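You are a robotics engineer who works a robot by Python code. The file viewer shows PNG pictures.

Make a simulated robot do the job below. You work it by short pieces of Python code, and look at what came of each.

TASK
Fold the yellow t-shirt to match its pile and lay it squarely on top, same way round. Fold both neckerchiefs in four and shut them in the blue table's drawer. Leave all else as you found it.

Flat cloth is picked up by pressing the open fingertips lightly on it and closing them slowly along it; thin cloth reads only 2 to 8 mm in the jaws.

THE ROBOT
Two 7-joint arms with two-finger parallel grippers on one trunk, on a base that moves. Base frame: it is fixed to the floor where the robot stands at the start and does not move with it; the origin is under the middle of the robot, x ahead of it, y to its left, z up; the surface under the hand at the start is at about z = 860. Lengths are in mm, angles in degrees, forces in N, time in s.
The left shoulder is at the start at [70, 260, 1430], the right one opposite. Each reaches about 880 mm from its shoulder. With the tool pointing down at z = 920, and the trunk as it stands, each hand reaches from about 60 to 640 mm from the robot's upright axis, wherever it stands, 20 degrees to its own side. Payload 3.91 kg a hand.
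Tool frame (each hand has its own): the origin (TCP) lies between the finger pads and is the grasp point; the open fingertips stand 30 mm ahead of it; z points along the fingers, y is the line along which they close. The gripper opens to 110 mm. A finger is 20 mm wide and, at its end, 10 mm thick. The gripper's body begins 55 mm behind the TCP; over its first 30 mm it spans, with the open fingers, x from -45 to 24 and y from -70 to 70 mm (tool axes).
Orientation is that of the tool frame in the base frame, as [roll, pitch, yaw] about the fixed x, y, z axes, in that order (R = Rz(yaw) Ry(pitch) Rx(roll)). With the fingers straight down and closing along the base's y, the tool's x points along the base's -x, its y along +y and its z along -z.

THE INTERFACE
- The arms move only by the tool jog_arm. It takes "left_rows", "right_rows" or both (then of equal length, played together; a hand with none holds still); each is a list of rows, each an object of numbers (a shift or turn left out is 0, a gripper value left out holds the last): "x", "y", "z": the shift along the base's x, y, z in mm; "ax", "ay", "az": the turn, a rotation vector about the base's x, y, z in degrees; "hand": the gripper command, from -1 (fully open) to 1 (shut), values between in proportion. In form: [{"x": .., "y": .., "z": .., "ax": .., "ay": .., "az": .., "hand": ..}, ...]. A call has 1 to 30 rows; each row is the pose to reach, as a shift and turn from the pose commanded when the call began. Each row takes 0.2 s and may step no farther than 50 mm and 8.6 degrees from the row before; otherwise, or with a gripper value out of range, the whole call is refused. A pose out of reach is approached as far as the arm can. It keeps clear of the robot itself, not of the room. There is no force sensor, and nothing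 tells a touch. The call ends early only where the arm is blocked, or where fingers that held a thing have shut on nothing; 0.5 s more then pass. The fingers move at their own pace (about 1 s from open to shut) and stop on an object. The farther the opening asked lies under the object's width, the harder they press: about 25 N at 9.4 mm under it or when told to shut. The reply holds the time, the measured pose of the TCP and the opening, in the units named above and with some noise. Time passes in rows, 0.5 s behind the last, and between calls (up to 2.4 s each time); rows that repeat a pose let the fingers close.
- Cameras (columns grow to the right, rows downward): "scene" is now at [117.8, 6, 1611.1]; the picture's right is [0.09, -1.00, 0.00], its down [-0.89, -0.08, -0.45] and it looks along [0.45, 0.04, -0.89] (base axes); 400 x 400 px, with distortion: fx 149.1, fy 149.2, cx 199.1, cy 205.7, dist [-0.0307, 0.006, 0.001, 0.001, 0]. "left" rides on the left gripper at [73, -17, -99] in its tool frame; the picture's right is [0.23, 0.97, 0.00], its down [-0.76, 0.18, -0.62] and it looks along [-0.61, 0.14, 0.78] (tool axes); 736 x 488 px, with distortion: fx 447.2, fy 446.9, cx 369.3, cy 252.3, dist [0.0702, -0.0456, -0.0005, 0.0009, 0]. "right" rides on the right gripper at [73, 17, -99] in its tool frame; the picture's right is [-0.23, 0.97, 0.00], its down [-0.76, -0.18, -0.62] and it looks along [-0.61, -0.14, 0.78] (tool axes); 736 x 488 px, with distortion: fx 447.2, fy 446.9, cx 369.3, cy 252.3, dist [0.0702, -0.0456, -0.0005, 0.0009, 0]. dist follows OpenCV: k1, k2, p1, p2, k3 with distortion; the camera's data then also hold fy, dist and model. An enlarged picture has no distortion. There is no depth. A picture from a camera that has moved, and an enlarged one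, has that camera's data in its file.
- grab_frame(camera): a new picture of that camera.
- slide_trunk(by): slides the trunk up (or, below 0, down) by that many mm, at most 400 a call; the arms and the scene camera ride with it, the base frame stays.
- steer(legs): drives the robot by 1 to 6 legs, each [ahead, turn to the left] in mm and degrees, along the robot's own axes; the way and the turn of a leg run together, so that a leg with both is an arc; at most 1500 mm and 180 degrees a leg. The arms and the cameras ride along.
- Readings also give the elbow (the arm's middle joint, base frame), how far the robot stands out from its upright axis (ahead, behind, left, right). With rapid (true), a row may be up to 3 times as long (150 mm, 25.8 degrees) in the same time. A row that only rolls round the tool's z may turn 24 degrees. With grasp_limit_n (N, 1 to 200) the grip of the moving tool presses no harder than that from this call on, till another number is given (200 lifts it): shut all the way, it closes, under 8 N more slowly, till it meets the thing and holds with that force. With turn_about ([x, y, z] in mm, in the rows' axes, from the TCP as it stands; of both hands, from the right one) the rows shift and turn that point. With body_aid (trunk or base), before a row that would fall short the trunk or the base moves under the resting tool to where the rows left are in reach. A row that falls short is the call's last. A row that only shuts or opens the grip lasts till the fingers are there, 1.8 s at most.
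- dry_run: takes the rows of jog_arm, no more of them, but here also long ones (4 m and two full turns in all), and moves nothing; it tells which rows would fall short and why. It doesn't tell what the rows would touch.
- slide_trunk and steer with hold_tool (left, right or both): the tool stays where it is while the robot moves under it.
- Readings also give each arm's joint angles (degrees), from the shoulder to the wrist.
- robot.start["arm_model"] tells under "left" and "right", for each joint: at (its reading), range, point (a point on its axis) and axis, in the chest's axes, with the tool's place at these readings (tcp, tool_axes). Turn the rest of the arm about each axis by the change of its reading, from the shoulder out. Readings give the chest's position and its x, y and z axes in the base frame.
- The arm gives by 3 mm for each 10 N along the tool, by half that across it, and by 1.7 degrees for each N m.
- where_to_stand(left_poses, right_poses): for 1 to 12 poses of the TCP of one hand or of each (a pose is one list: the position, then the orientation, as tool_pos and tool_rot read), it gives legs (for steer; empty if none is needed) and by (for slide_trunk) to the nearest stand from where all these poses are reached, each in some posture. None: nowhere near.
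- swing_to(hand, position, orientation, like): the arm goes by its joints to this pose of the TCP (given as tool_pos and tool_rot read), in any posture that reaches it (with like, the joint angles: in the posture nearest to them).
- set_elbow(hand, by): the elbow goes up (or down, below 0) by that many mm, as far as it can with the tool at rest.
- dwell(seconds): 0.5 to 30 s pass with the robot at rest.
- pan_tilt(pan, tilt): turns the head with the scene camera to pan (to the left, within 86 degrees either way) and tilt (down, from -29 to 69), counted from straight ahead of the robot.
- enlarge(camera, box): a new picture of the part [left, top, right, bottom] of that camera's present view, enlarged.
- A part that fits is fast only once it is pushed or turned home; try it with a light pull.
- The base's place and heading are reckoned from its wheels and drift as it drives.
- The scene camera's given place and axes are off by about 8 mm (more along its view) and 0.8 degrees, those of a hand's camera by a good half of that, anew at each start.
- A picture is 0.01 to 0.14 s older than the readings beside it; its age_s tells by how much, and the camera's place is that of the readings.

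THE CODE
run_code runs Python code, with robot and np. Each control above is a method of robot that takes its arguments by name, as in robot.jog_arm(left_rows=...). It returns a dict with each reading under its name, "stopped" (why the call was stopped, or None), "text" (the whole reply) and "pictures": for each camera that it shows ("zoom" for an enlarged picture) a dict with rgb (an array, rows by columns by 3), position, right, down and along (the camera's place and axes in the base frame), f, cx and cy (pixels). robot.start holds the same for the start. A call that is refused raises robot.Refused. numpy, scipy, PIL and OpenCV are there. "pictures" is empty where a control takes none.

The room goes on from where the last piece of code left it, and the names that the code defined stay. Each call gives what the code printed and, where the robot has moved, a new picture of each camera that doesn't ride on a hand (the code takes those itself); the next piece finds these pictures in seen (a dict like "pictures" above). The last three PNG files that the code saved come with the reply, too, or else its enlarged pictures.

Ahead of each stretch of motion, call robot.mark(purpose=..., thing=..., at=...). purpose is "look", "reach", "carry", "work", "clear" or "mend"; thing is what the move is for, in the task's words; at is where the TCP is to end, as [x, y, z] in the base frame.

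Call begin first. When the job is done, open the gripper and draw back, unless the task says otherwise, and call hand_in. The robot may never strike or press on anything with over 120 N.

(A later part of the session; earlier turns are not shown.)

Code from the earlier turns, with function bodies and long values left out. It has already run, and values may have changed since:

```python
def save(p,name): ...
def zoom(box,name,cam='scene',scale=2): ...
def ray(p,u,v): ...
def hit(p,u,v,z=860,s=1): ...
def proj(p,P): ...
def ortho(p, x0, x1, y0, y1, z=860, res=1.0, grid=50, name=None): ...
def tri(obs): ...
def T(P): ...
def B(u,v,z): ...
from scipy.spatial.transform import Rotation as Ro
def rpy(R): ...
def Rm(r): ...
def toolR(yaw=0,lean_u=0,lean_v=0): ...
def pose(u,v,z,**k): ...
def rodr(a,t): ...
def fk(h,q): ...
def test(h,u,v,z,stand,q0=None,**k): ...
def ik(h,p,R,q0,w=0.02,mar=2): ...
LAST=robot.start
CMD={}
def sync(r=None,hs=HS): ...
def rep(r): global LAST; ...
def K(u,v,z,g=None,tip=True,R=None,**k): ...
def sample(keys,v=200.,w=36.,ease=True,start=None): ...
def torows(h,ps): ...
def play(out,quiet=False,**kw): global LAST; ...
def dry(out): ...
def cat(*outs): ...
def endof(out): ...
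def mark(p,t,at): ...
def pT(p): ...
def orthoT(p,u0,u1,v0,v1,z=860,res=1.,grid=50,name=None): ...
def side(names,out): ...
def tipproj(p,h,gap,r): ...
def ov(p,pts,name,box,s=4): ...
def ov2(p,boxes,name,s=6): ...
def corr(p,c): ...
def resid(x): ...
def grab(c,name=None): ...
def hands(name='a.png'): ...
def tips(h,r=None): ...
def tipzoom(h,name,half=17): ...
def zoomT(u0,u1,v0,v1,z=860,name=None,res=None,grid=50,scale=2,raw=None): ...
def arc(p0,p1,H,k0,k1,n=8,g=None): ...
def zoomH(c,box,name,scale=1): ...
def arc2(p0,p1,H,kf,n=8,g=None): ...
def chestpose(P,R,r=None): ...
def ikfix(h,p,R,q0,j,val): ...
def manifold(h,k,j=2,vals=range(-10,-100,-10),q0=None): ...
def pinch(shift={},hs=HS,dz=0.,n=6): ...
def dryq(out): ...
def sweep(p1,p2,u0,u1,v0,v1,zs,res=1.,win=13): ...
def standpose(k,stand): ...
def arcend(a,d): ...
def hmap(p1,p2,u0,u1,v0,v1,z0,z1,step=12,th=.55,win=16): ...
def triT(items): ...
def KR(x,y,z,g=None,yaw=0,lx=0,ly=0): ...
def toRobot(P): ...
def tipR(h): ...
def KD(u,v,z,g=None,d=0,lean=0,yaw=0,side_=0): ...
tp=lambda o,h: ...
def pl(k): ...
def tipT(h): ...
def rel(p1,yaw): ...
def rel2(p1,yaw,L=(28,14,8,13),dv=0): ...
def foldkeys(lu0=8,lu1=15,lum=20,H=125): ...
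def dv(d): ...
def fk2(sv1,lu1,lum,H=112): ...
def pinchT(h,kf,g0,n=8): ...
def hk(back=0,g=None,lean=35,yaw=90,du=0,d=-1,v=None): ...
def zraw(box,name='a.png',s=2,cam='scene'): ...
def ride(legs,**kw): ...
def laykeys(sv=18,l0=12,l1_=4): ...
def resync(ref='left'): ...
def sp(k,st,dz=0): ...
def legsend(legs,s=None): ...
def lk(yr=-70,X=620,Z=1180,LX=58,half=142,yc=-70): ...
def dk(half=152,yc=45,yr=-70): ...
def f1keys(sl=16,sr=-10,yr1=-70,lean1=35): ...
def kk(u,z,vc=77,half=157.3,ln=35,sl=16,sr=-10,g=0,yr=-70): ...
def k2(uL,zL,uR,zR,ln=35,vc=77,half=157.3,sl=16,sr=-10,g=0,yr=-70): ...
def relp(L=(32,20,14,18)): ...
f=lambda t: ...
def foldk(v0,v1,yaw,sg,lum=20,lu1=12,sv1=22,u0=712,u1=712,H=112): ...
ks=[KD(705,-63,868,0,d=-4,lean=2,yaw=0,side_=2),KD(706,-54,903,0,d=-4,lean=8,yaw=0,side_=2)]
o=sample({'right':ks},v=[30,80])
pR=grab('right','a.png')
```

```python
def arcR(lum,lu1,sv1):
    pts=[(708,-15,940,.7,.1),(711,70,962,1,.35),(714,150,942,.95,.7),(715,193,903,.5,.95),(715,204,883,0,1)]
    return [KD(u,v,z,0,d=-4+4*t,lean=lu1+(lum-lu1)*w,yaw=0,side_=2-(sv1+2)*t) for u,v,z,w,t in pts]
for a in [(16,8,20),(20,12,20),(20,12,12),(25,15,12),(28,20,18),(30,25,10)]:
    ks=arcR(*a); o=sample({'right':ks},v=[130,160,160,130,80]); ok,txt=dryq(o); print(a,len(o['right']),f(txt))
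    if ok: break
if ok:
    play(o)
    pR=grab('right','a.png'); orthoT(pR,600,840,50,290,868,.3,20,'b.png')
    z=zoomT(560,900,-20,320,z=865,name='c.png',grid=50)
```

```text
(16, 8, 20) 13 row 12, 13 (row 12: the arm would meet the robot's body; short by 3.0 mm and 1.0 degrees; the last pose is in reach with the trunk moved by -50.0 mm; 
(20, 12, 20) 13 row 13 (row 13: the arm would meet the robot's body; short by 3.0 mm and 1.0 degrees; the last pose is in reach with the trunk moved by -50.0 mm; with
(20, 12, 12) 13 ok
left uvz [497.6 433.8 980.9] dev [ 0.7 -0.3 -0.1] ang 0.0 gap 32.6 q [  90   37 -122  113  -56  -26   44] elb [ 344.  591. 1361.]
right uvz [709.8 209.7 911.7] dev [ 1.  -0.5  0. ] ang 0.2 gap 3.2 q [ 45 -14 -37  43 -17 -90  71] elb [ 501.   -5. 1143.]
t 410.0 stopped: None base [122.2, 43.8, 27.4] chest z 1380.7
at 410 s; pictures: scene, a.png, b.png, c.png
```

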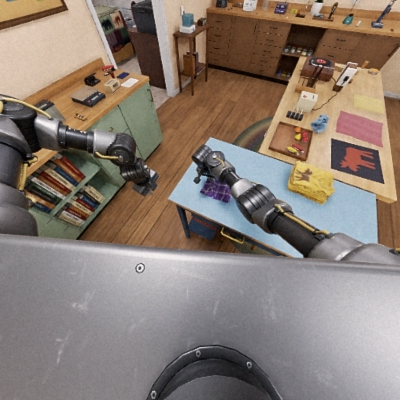

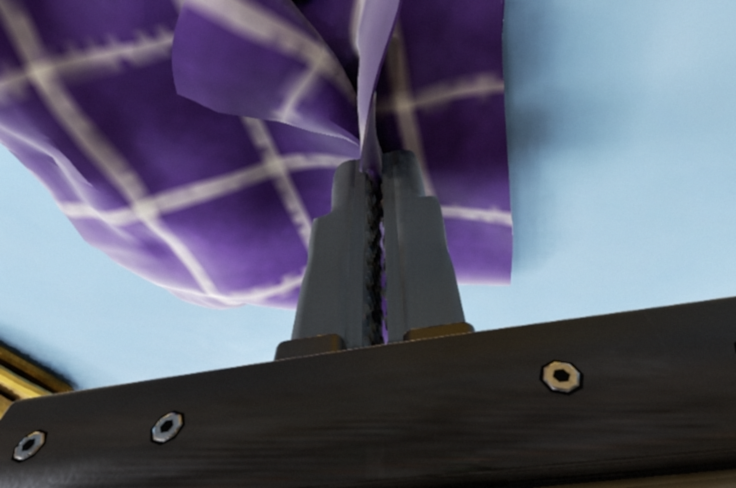

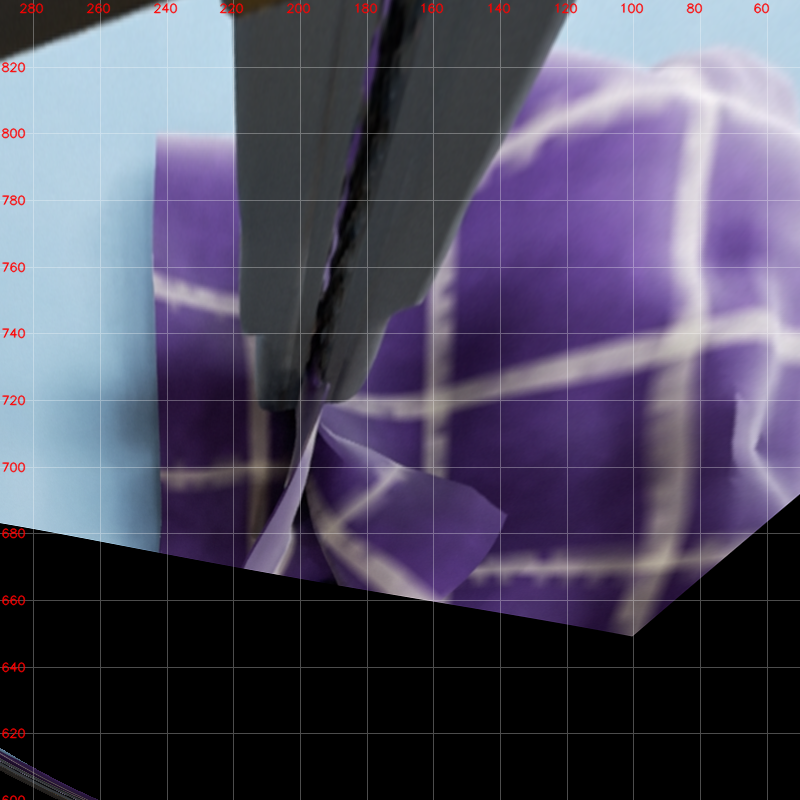

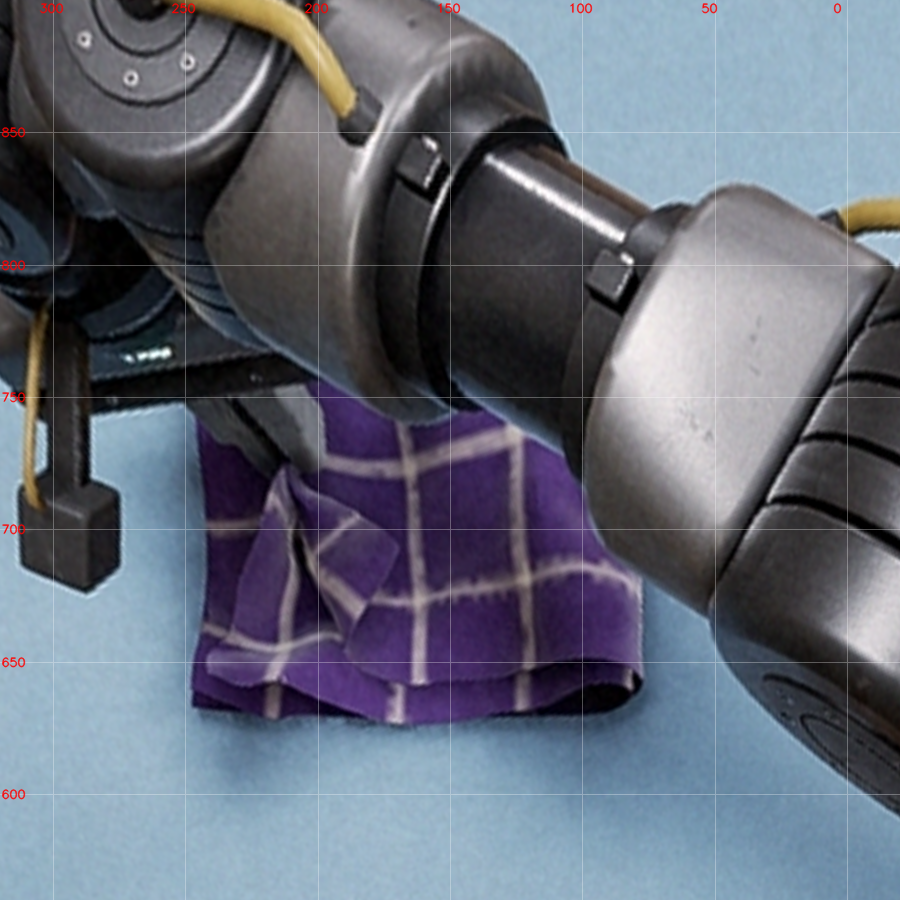

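```python
for sv in (0,5,10):
    ks=[KD(714,206,873,0,lean=10,yaw=0,side_=-10),KD(713,209,872,22,lean=8,yaw=0,side_=-6),KD(712,230,869,22,lean=8,yaw=0,side_=sv*.5-2),KD(712,268,867,22,lean=8,yaw=0,side_=sv+2),KD(712,262,925,26,lean=14,yaw=0,side_=sv+4),KD(712,150,950,36,lean=18,yaw=0,side_=4),KD(712,60,935,44,lean=14,yaw=0,side_=3)]
    o=sample({'right':ks},v=[50,15,60,80,150,200,170]); ok,txt=dryq(o); print(sv,len(o['right']),f(txt))
    if ok: break
if ok:
    mark('clear','purple neckerchief',ks[-1][0])
    play(o)
    pR=grab('right','a.png'); orthoT(pR,600,840,20,290,868,.3,20,'b.png')
    z=zoomT(560,900,-20,320,z=865,name='c.png',grid=50)
```

```text
0 15 ok
left uvz [497.6 433.9 980.9] dev [ 0.7 -0.2 -0.1] ang 0.0 gap 32.6 q [  90   37 -122  113  -56  -26   44] elb [ 343.  591. 1361.]
right uvz [705.4  57.9 963.9] dev [ 0.6 -0.6 -0.2] ang 0.3 gap 43.2 q [  22   -8    0   94  -42 -105   61] elb [ 419.  -92. 1044.]
t 413.8 stopped: None base [122.2, 43.8, 27.4] chest z 1380.1
at 414 s; pictures: scene, a.png, b.png, c.png
```

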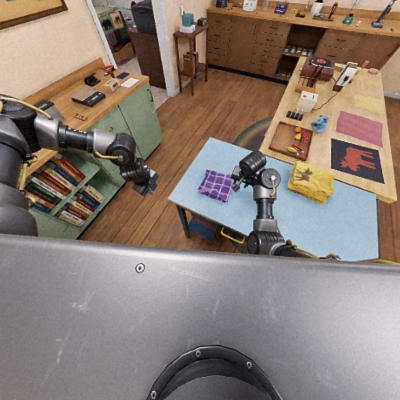

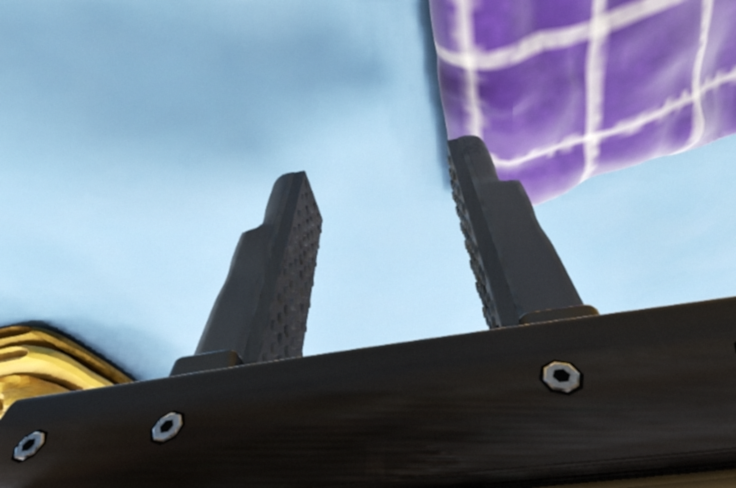

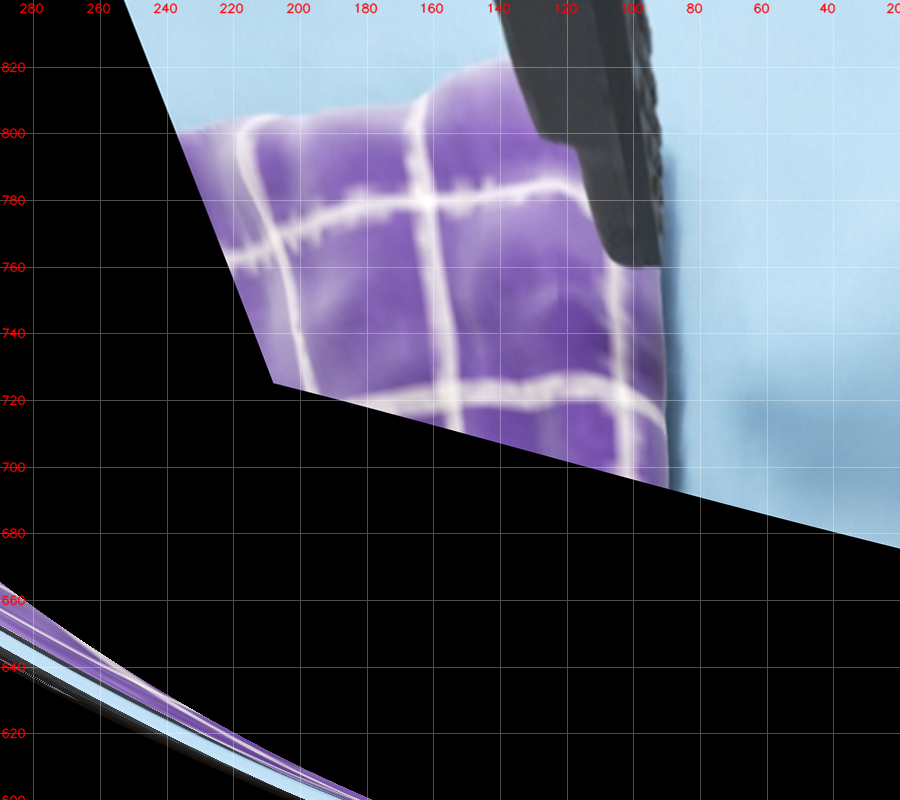

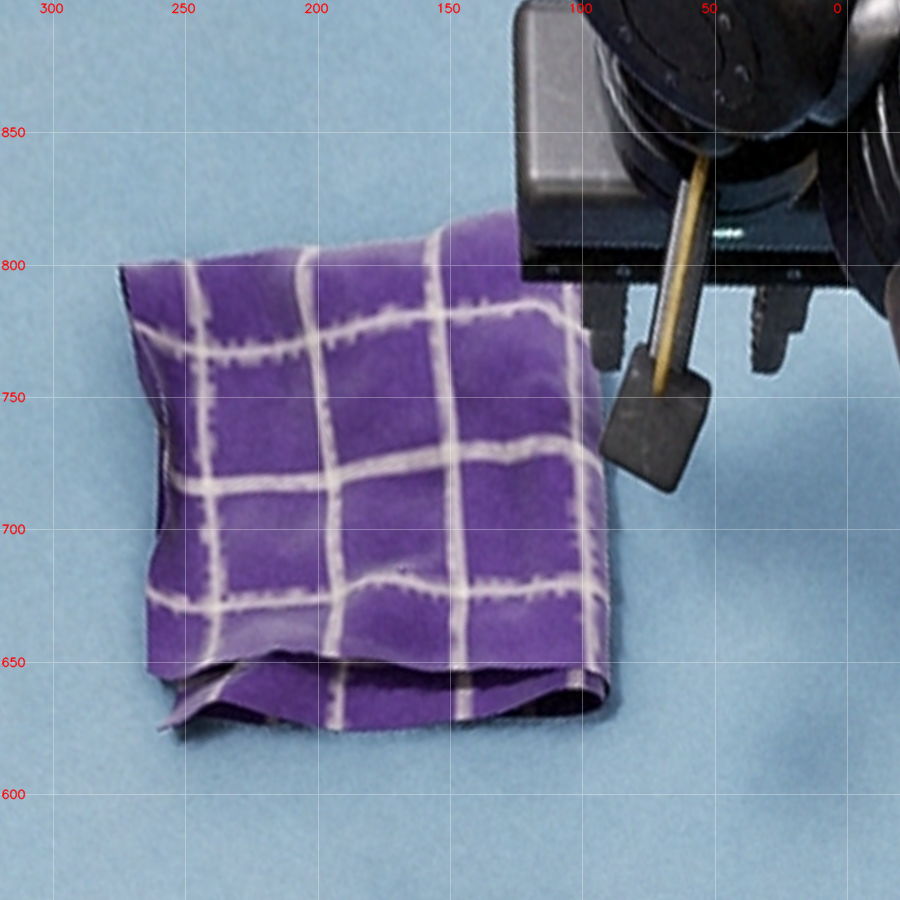

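```python
ks=[KD(719,102,900,44,d=3,lean=6,yaw=0,side_=3),KD(720,105,876,44,d=3,lean=2,yaw=0,side_=3),KD(720,105,860.2,44,d=3,lean=1.5,yaw=0,side_=3)]
o=sample({'right':ks},v=[130,90,45]); ok,txt=dryq(o); print(f(txt))
if ok:
    mark('reach','purple neckerchief',ks[-1][0])
    play(o)
    pR=grab('right','a.png')
```

```text
ok
left uvz [497.1 433.5 981.3] dev [ 0.2 -0.5  0.3] ang 0.0 gap 32.6 q [  90   37 -122  113  -56  -26   44] elb [ 343.  591. 1361.]
right uvz [719.8 103.  891.8] dev [ 0.5 -0.4  1.7] ang 0.3 gap 43.2 q [ 31  -8  -3  65 -37 -95  60] elb [ 469.  -78. 1075.]
t 415.5 stopped: None base [122.2, 43.8, 27.4] chest z 1380.2
at 415 s; pictures: scene, a.png
```

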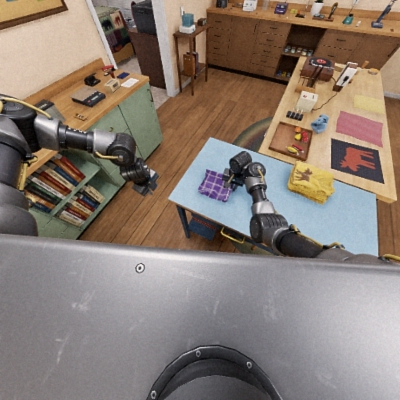

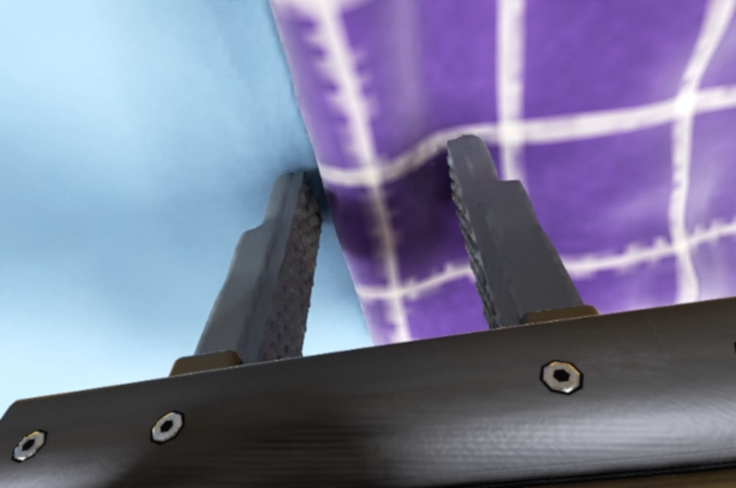

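```python
o=pinchT('right',lambda f:KD(720-0.6*f,105+12*f,860.2,0,d=3,lean=1.5,yaw=0,side_=3+2*f),44,n=8)
mark('work','purple neckerchief',o['right'][-1][0])
play(o)
pR=grab('right','a.png')
z=zoomT(560,900,-20,320,z=865,name='c.png',grid=50)
```

```text
left uvz [497.1 433.2 981.3] dev [ 0.2 -0.8  0.3] ang 0.0 gap 32.6 q [  90   37 -122  113  -56  -26   44] elb [ 344.  591. 1361.]
right uvz [719.5 113.1 891.6] dev [ 0.7 -1.2  1.5] ang 0.2 gap 6.7 q [ 31  -8  -2  64 -37 -93  59] elb [ 468.  -73. 1077.]
t 417.5 stopped: None base [122.2, 43.8, 27.4] chest z 1380.1
at 418 s; pictures: scene, a.png, c.png
```

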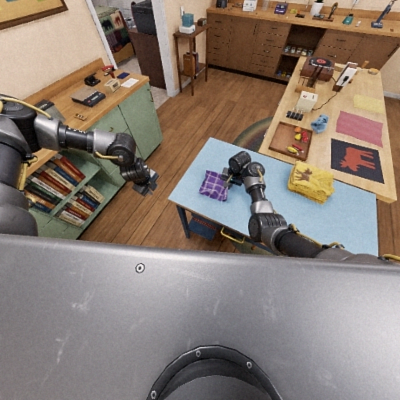

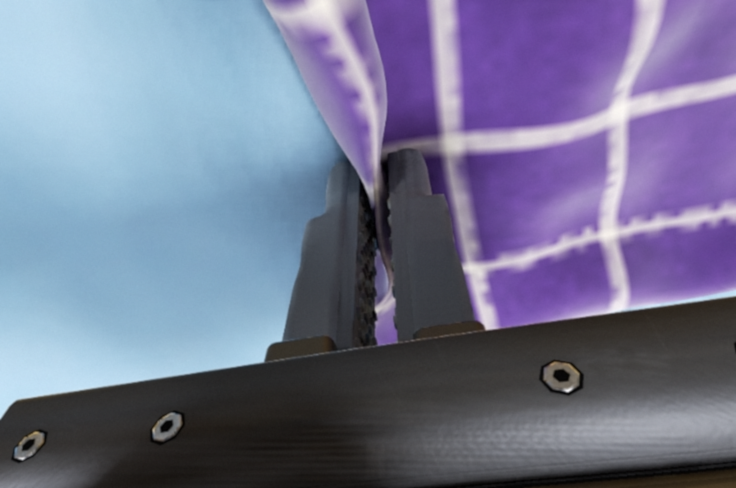

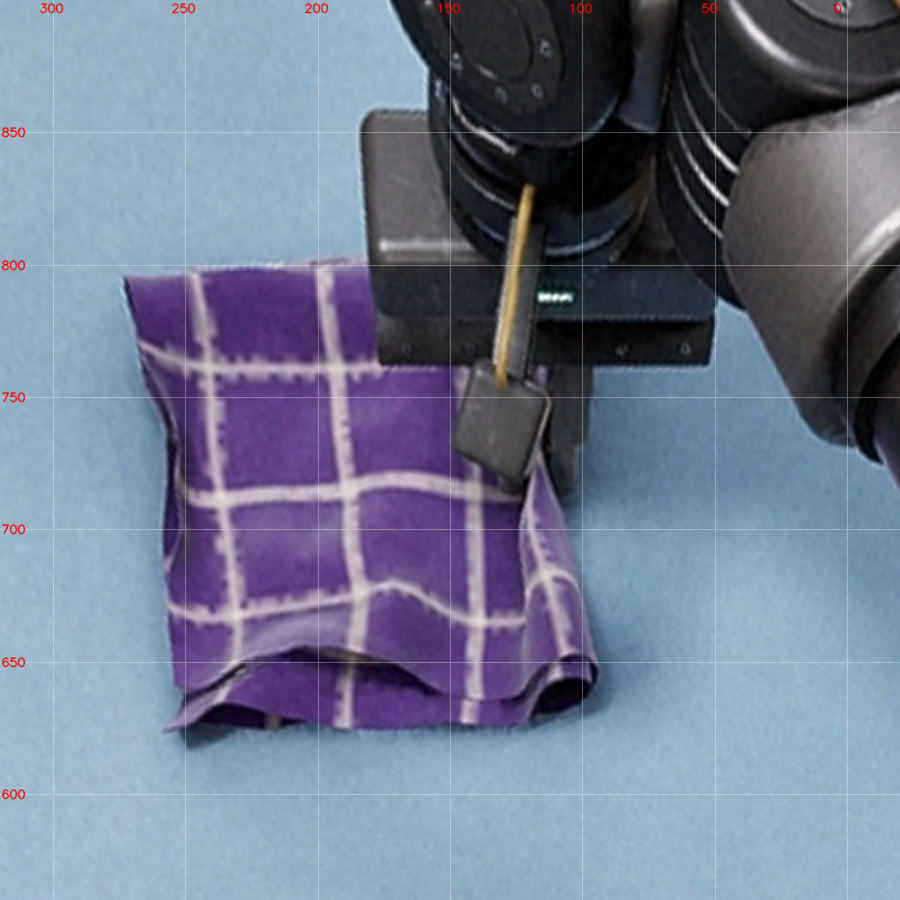

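```python
for ln in (6,14,22,30,38):
    kr=[KD(719,122,905,0,d=3,lean=2+ln*.1,yaw=0,side_=6),KD(715,125,975,0,d=8,lean=ln*.65,yaw=0,side_=4),KD(712,100,1028,0,d=16,lean=ln,yaw=0,side_=0)]
    kl=[KR(495,250,950,30,yaw=-125,lx=18),KR(505,215,945,30,yaw=-105,lx=27),KR(515,175,935,30,yaw=-90,lx=35)]
    o=sample({'left':kl,'right':kr},v=[80,130,130]); ok,txt=dryq(o); print(ln,len(o['right']),f(txt))
    if ok: break
if ok:
    mark('carry','purple neckerchief',kr[-1][0])
    play(o)
    pR=grab('right','a.png')
    z=zoomT(560,1000,-100,340,z=950,raw='raw.png')
```

```text
6 10 row 9, 10 (row 9: joint 6 at its end (1 is at the shoulder); short by 26.0 mm and 4.0 degrees; another posture of the arm reaches the last pose; with 
14 10 row 10 (row 10: joint 6 at its end (1 is at the shoulder); short by 8.0 mm and 1.0 degrees; another posture of the arm reaches the last pose; with bod
22 10 ok
left uvz [540.1 354.7 959.7] dev [ 0.4 -0.2  0.1] ang 0.2 gap 29.8 q [  79   24 -119  114  -59  -57   84] elb [ 394.  529. 1298.]
right uvz [ 700.9   96.7 1056. ] dev [-0.3 -0.2  0.2] ang 0.1 gap 5.8 q [  27   -3  -21  105   -6 -111   30] elb [ 452. -107. 1056.]
t 420.8 stopped: None base [122.2, 43.8, 27.4] chest z 1380.2
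at 423 s; pictures: scene, a.png, raw.png
```

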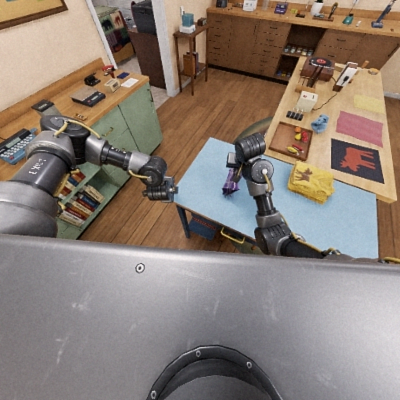

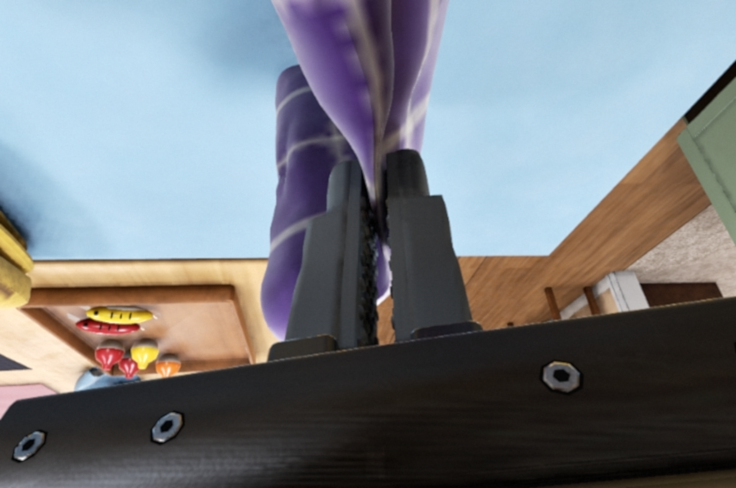

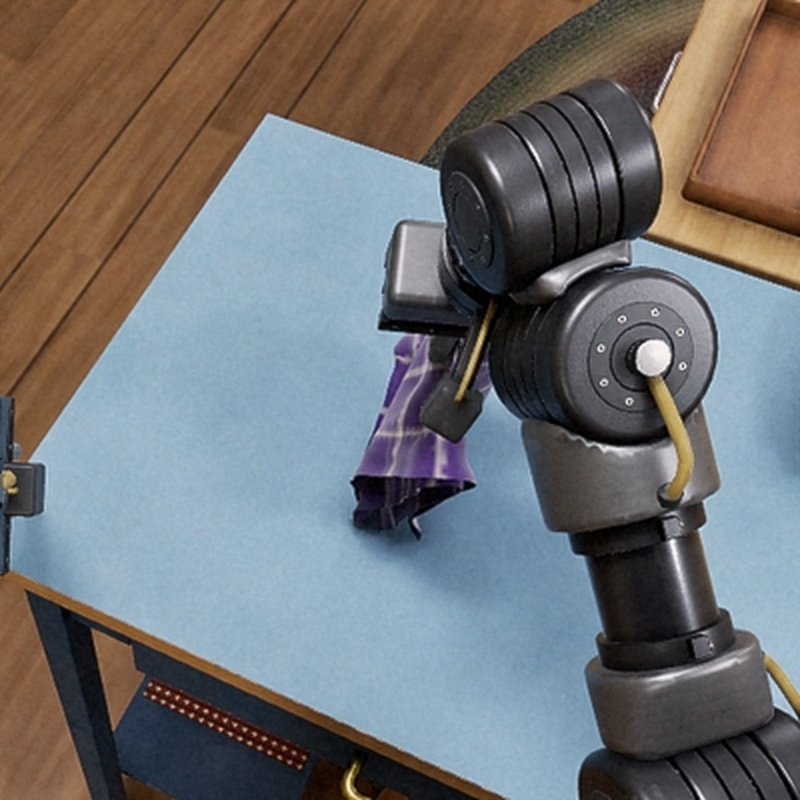

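```python
mark('reach',"blue table's drawer",hk(0,30,35,v=35)[0])
r=robot.steer(legs=[[-75,-21.3]]); sync(r); rep(r); print(arcend(0,0),tipT('left'),tipT('right'))
zh4=zoomT(420,600,-130,150,z=783,name='b.png',grid=20)
z=zoomT(450,600,-400,420,z=860,name='c.png',grid=50)
```

```text
left uvz [559.5 175.1 958.6] dev [0. 0. 0.] ang 0.0 gap 29.8 q [  79   24 -119  114  -59  -57   84] elb [ 483.  389. 1298.]
right uvz [ 617.6 -122.6 1055.3] dev [0. 0. 0.] ang 0.0 gap 5.8 q [  27   -3  -21  105   -6 -110   30] elb [ 312. -225. 1056.]
t 424.7 stopped: None base [51.8, 22.6, 6.3] chest z 1380.2
(np.float64(54.49382266276803), np.float64(14.98076405257053), np.float64(-1.8999999999999988)) [576.6 174.4 934. ] [ 628.8 -123.7 1027.5]
at 427 s; pictures: scene, b.png, c.png
```

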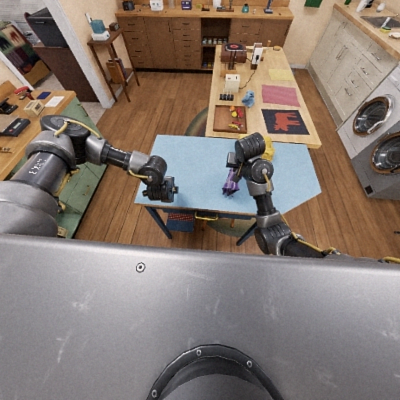

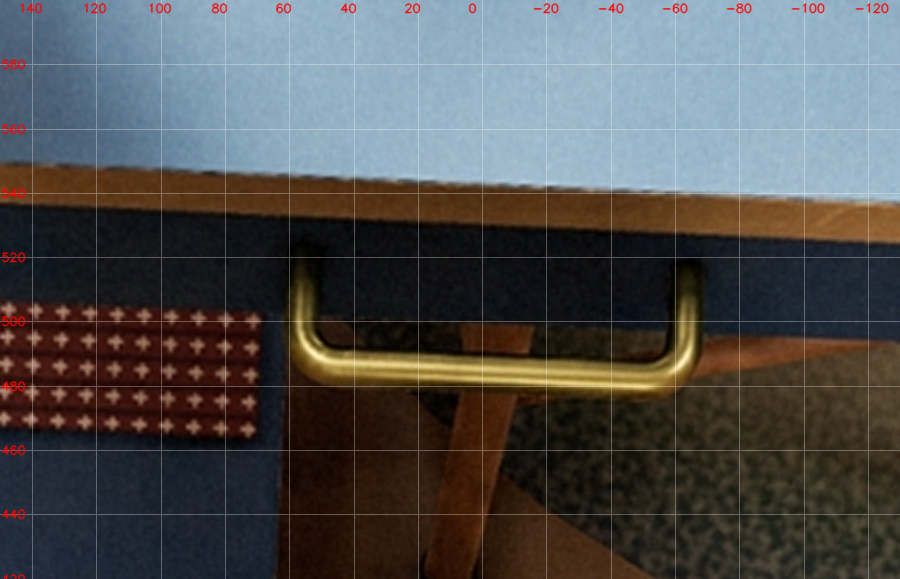

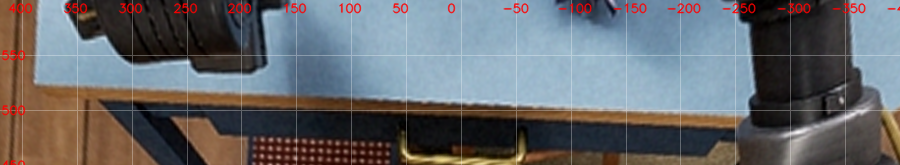

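```python
HU=482.5
def hkl(back=0,g=30,lean=35,du=0,v=22): return hk(back,g,lean,yaw=-90,du=du,d=-2.5,v=v)
kl=[KD(505,100,915,30,d=-2.5,lean=35,yaw=-90),hkl(55,v=26)]
o=sample({'left':kl},v=[220,170]); ok,txt=dryq(o); print(f(txt))
o2=sample({'left':[hkl(-1),hkl(-1,0,du=-40),hkl(-1,0,30,du=-85)]},start=endof(o)); print(f(dryq(cat(o,o2))[1]))
if ok:
    play(o)
    pL=grab('left','a.png')
    orthoT(pL,420,560,-90,110,783,.25,20,'b.png')
```

```text
ok
ok
left uvz [438.9  24.8 843.4] dev [-1.7 -1.9  0.6] ang 0.3 gap 29.8 q [  62  -10 -130   93  -74  -62  118] elb [ 446.  170. 1191.]
right uvz [ 616.3 -124.8 1056. ] dev [-1.3 -2.1  0.7] ang 0.1 gap 5.8 q [  27   -3  -21  104   -6 -110   30] elb [ 312. -226. 1057.]
t 428.8 stopped: None base [51.8, 22.6, 6.2] chest z 1380.5
at 430 s; pictures: scene, a.png, b.png
```

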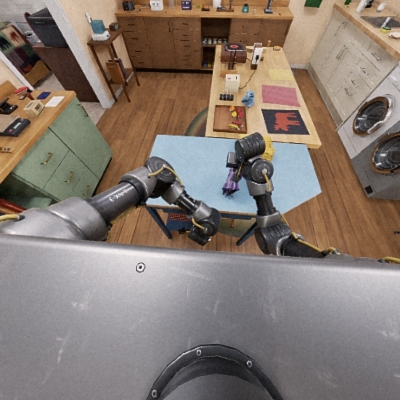

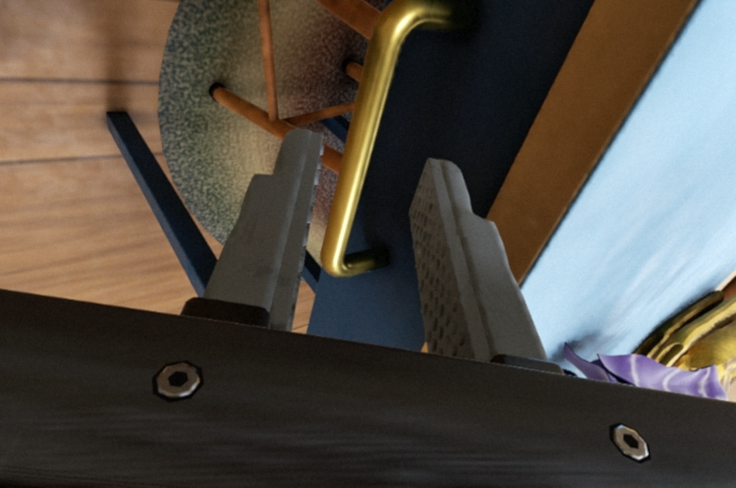

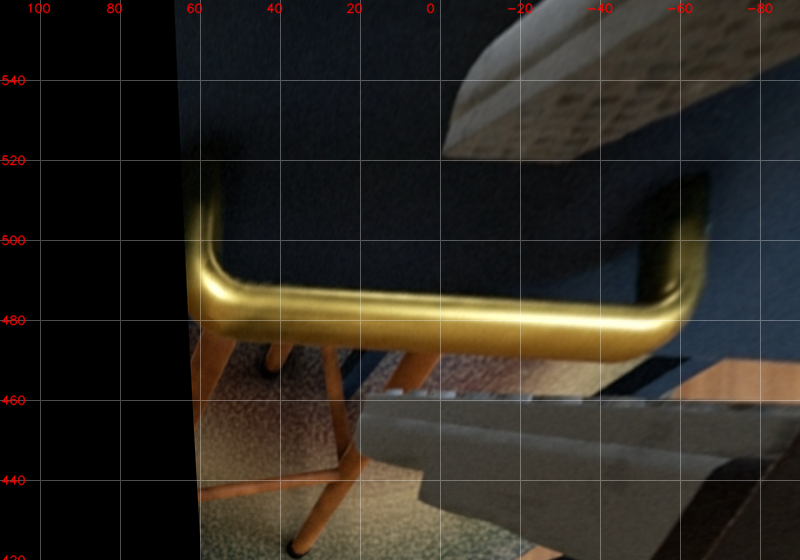

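```python
resync(); HU=481.3
o=sample({'left':[hkl(20),hkl(-1)]},v=[130,80]); play(o,quiet=True)
k=CMD['left']; play({'left':[(k[0],k[1],0.)]})
eu,ev=dv(-2.5); k=CMD['left']; bar0=np.array(LAST['left_tool_pos'])+17*k[1][:,2]; print(T(bar0))
if 8<LAST['left_finger_gap']<14:
    mark('work',"blue table's drawer",k[0]-266*eu)
    bar=k[0]+17*k[1][:,2]; Rr=Ro.from_rotvec(ev*np.radians(5)).as_matrix()@k[1]
    o=sample({'left':[(bar-85*eu-17*Rr[:,2],Rr,0.)]},v=70); play(o)
    r=ride([[-186,0]]); print(resync('right'))
    zd=zoomT(200,600,-300,320,z=752,name='b.png',grid=20)
    pR=grab('right','a.png')
    print(T(np.array(LAST['left_tool_pos'])+17*CMD['left'][1][:,2]),tipT('right'))
```

```text
left uvz [471.9  22.6 797.1] dev [ 0.3 -0.1  0.2] ang 0.2 gap 11.8 q [  59   -5 -130   83  -49  -62   88] elb [ 442.  204. 1169.]
right uvz [ 616.1 -125.  1055.9] dev [ 0.2 -0.5 -0. ] ang 0.1 gap 5.8 q [  27   -3  -21  105   -6 -110   30] elb [ 312. -226. 1056.]
t 432.0 stopped: None base [51.8, 22.6, 6.2] chest z 1380.1
[481.6  22.2 783.2]
left uvz [394.5  27.1 798.4] dev [6.6 0.7 0.7] ang 1.0 gap 11.8 q [  48   -1 -117   90  -66  -73   92] elb [ 403.  230. 1117.]
right uvz [ 616.7 -124.6 1054.9] dev [ 0.8 -0.1 -1. ] ang 0.1 gap 5.8 q [  27   -3  -21  105   -6 -110   30] elb [ 311. -226. 1056.]
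t 433.9 stopped: None base [51.8, 22.6, 6.2] chest z 1380.4
left uvz [201.8  39.1 798.5] dev [0.2 5.5 0.8] ang 0.8 gap 11.8 q [  48    0 -116   90  -66  -73   92] elb [ 214.  241. 1115.]
right uvz [ 426.8 -115.9 1056.5] dev [-2.3  2.3  0.6] ang 0.2 gap 5.8 q [  27   -3  -21  105   -6 -110   30] elb [ 123. -218. 1056.]
t 435.9 stopped: None base [-133.8, 4.3, 6.0] chest z 1380.4
[-2.6  1.9  0.6]
[210.3  38.7 783.8] [ 438.  -116.9 1028.7]
at 437 s; pictures: scene, b.png, a.png
```

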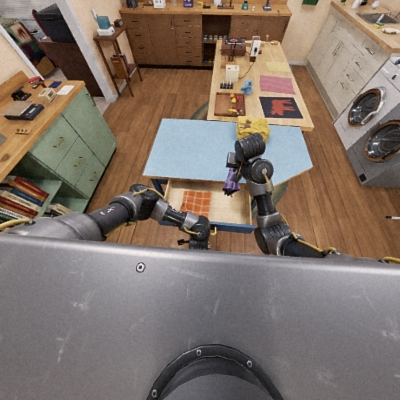

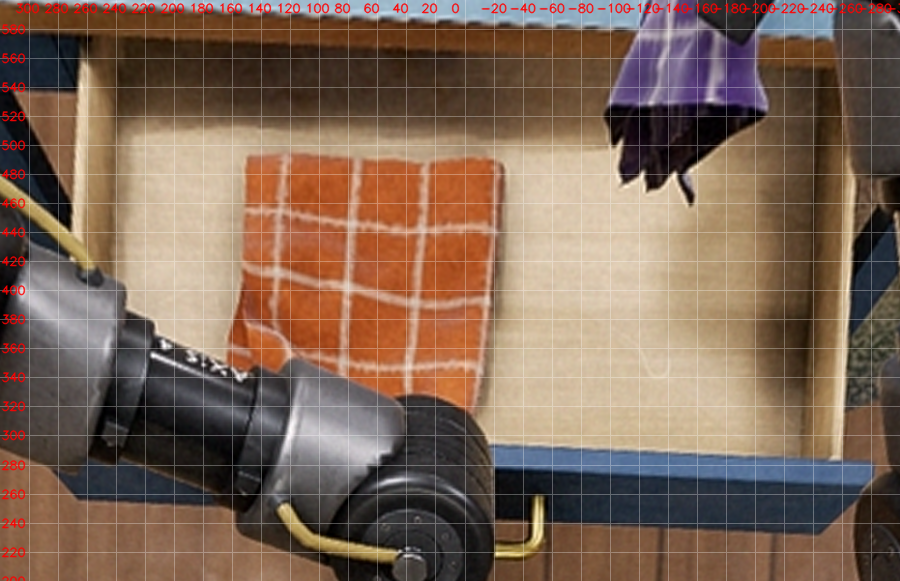

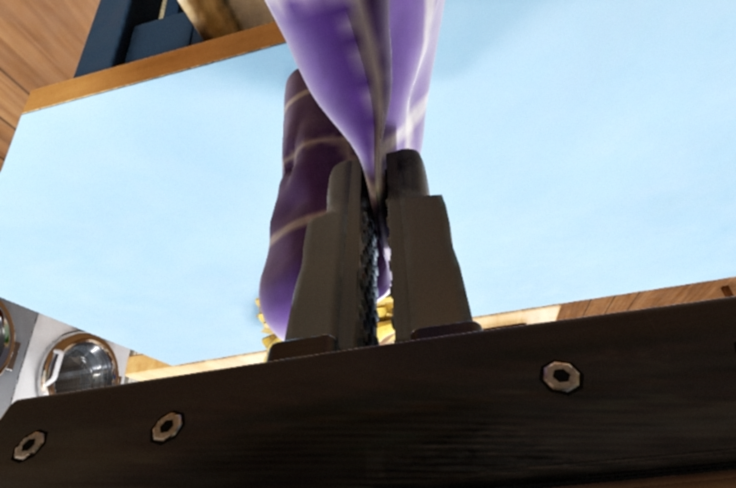

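```python
z=zraw([214,160,252,200],'a.png',2.2)
pL=grab('left','b.png')
```

```text
at 437 s; pictures: a.png, b.png
```

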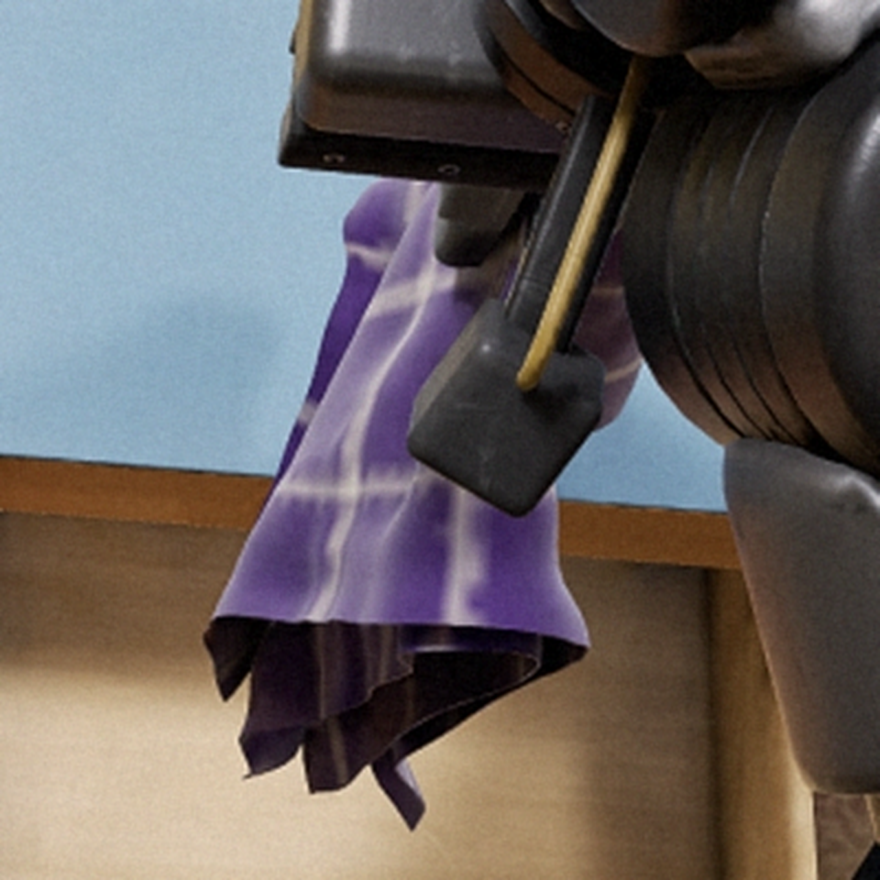

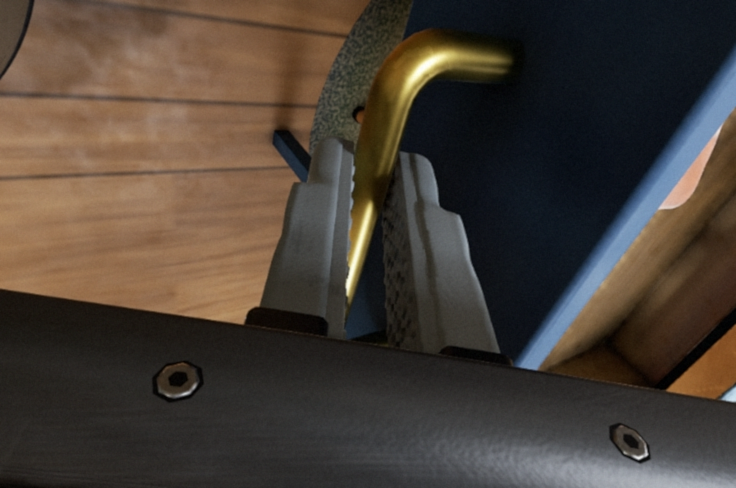

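```python
def layR(l0,l1,sv=7):
    D=dict(d=-2.5,yaw=0)
    return [KD(392,-75,985,0,lean=(22+l0)/2,**D),KD(380,-44,932,0,lean=l0,**D),KD(382,-46,903,0,lean=l0*.8+l1*.2,**D),KD(385,-64,885,0,lean=l0*.6+l1*.4,side_=2,**D),KD(389,-107,857,0,lean=l0*.3+l1*.7,side_=sv*.7,**D),KD(391,-147,821,0,lean=l1,side_=sv,**D),KD(391,-174,789,0,lean=l1,side_=sv,**D),KD(390,-188,770,0,lean=l1,side_=sv,**D)]
for a in [(3,2),(8,2),(12,2),(16,3)]:
    ks=layR(*a); o=sample({'right':ks},v=[140,130,80,70,100,110,100,70]); ok,txt=dryq(o); print(a,len(o['right']),f(txt))
    if ok: break
if ok:
    mark('carry','purple neckerchief',ks[-1][0])
    play(o)
    pR=grab('right','a.png')
    zd=zoomT(250,560,-280,60,z=757,name='b.png',grid=20)
```

```text
(3, 2) 19 ok
left uvz [202.   39.  798.5] dev [2.7 3.1 0.2] ang 0.9 gap 11.8 q [  48    0 -116   90  -66  -73   92] elb [ 214.  242. 1115.]
right uvz [ 390.  -192.6  799. ] dev [ 1.2 -1.  -0.8] ang 0.1 gap 5.8 q [ 18  -6   3  69  -4 -85   3] elb [  75. -209. 1033.]
t 442.1 stopped: None base [-133.8, 4.3, 6.0] chest z 1380.7
at 442 s; pictures: scene, a.png, b.png
```

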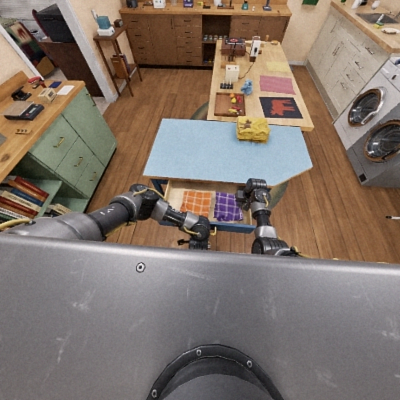

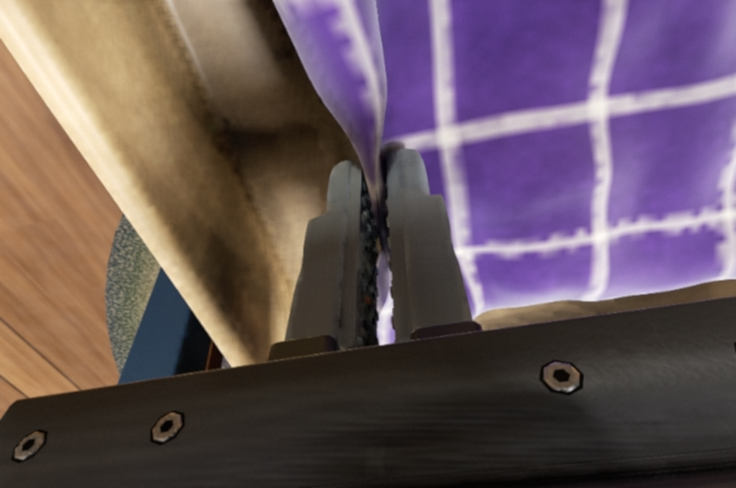

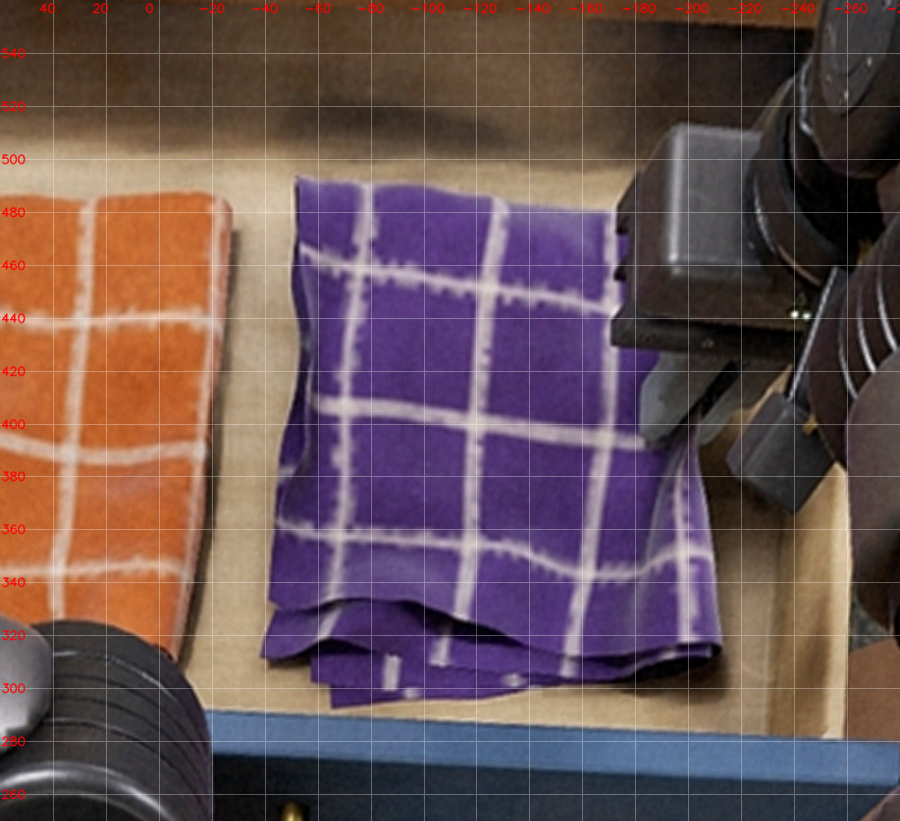

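```python
D=dict(d=-2.5,yaw=0)
ks=[KD(390,-188,768,18,lean=2,side_=4,**D),KD(390,-197,766,20,lean=3,side_=0,**D),KD(390,-196,800,20,lean=5,side_=0,**D),KD(388,-200,870,24,lean=12,side_=0,**D),KD(395,-270,950,40,lean=22,side_=0,**D)]
o=sample({'right':ks},v=[12,30,110,170,200]); ok,txt=dryq(o); print(len(o['right']),f(txt))
if ok:
    mark('clear','purple neckerchief',ks[-1][0])
    play(o)
    pR=grab('right','a.png')
    zd=zoomT(250,560,-280,200,z=757,name='b.png',grid=20)
    z=zraw([208,186,252,226],'c.png',2.2)
```

```text
10 ok
left uvz [202.   39.  798.5] dev [2.7 3.1 0.2] ang 0.8 gap 11.8 q [  48    0 -116   90  -66  -73   92] elb [ 214.  242. 1115.]
right uvz [ 385.5 -270.8  976.4] dev [ 1.8 -1.2 -1.4] ang 0.4 gap 40.0 q [  12   -1    3  110    0 -100   -3] elb [  36. -242. 1017.]
t 445.3 stopped: None base [-133.8, 4.3, 6.0] chest z 1380.7
at 445 s; pictures: scene, a.png, b.png, c.png
```

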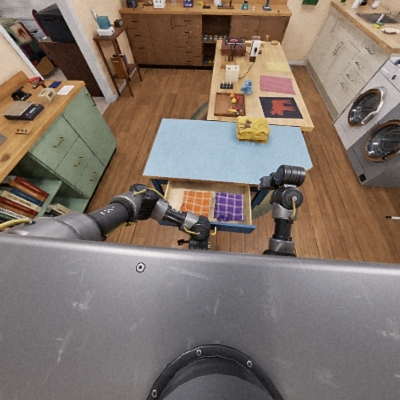

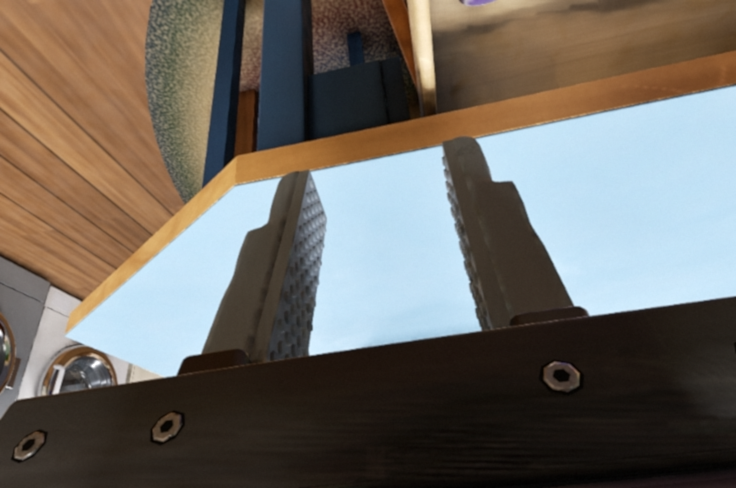

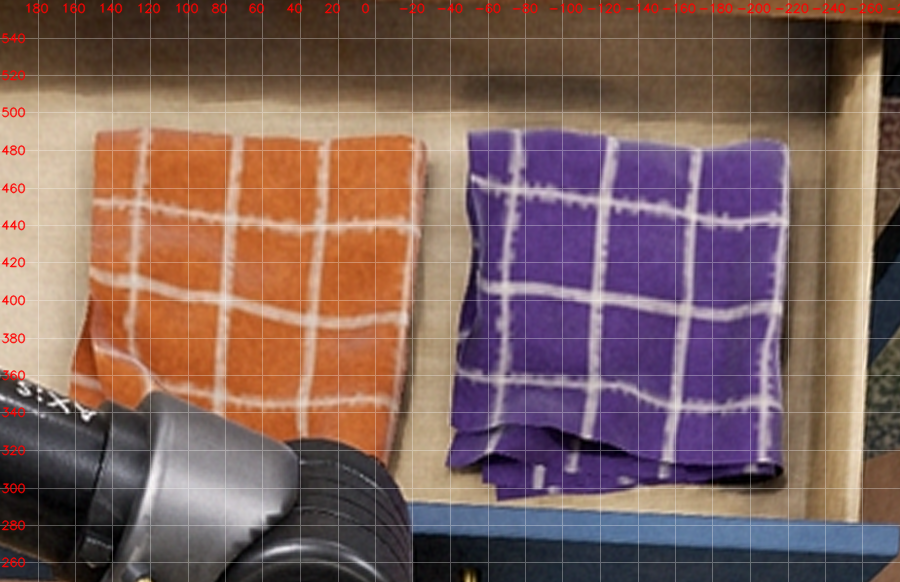

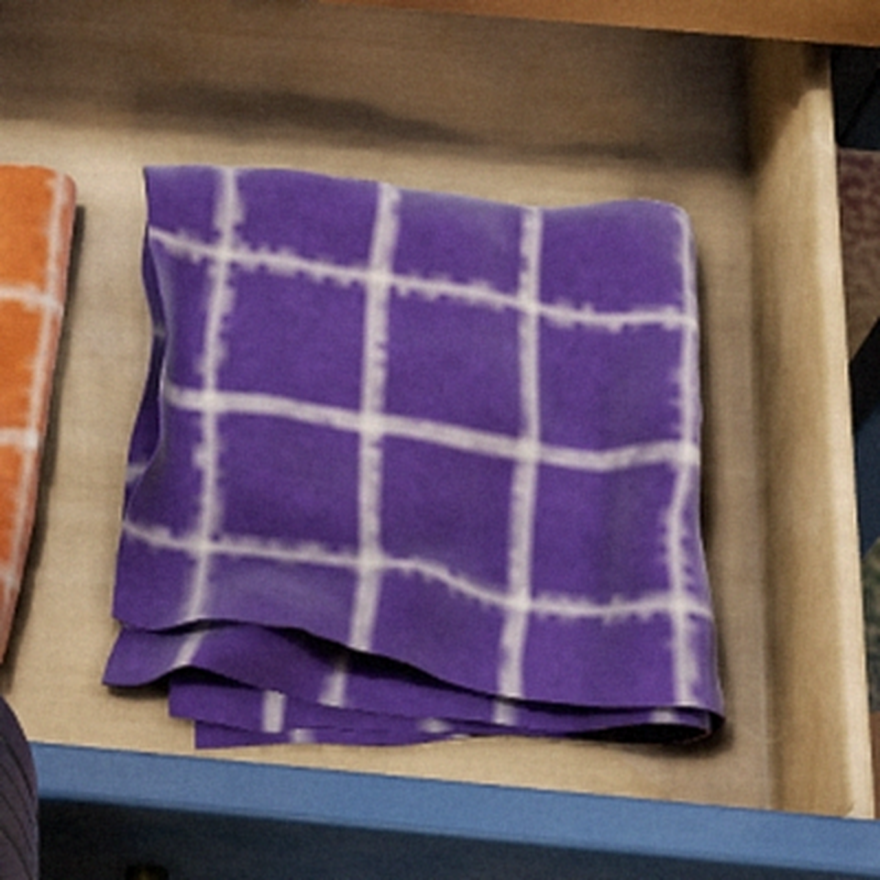

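```python
eu,ev=dv(-2.5)
k=CMD['left']; barO=np.array(LAST['left_tool_pos'])+17*k[1][:,2]; RO=k[1].copy(); print(T(barO))
pO=barO-17*RO[:,2]; az=RO[:,2]
kl=[(pO,RO,28.),(pO-40*az,RO,30.),KD(215,55,875,32,d=-2.5,lean=24,yaw=-98),KD(300,110,880,36,d=-2.5,lean=12,yaw=-120),KD(350,135,850,38,d=-2.5,lean=4,yaw=-135),None,None]
D=dict(d=-2.5,yaw=0)
kr=[KD(390,-240,935,26,lean=19,**D),KD(375,-150,880,14,lean=12,**D),KD(362,-85,810,12,lean=8,**D),KD(358,-74,772,12,lean=6,**D),KD(356,-74,755,12,lean=6,**D),KD(335,-81,755,12,lean=6,**D),KD(338,-120,870,20,lean=12,**D)]
o=sample({'left':kl,'right':kr},v=[120,160,160,120,70,35,150]); ok,txt=dryq(o); print(len(o['left']),txt)
print(np.array([T(p) for p in tp(o,'right')]).round()); print(np.array([T(p) for p in tp(o,'left')]).round())
```

```text
[210.5  38.6 783.8]
26 every row is in reach
[[ 393. -259.  945.]
 [ 390. -238.  934.]
 [ 386. -212.  920.]
 [ 381. -184.  904.]
 [ 376. -158.  886.]
 [ 372. -133.  865.]
 [ 367. -107.  839.]
 [ 363.  -89.  817.]
 [ 361.  -83.  803.]
 [ 360.  -79.  793.]
 [ 359.  -76.  785.]
 [ 359.  -75.  778.]
 [ 358.  -74.  772.]
 [ 358.  -74.  767.]
 [ 357.  -74.  763.]
 [ 357.  -74.  759.]
 [ 357.  -74.  756.]
 [ 356.  -74.  755.]
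 [ 351.  -75.  755.]
 [ 342.  -77.  755.]
 [ 336.  -80.  755.]
 [ 335.  -85.  760.]
 [ 335.  -93.  780.]
 [ 335. -103.  812.]
 [ 337. -114.  851.]
 [ 338. -120.  870.]]
[[216.  37. 772.]
 [217.  38. 773.]
 [212.  39. 778.]
 [204.  39. 789.]
 [198.  39. 803.]
 [198.  40. 821.]
 [203.  45. 849.]
 [211.  52. 871.]
 [221.  60. 876.]
 [239.  72. 878.]
 [261.  86. 879.]
 [282.  99. 880.]
 [299. 110. 880.]
 [313. 117. 877.]
 [327. 124. 869.]
 [339. 129. 861.]
 [347. 133. 853.]
 [350. 135. 850.]
 [350. 135. 850.]
 [350. 135. 850.]
 [350. 135. 850.]
 [350. 135. 850.]
 [350. 135. 850.]
 [350. 135. 850.]
 [350. 135. 850.]
 [350. 135. 850.]]
at 445 s; pictures: scene
```

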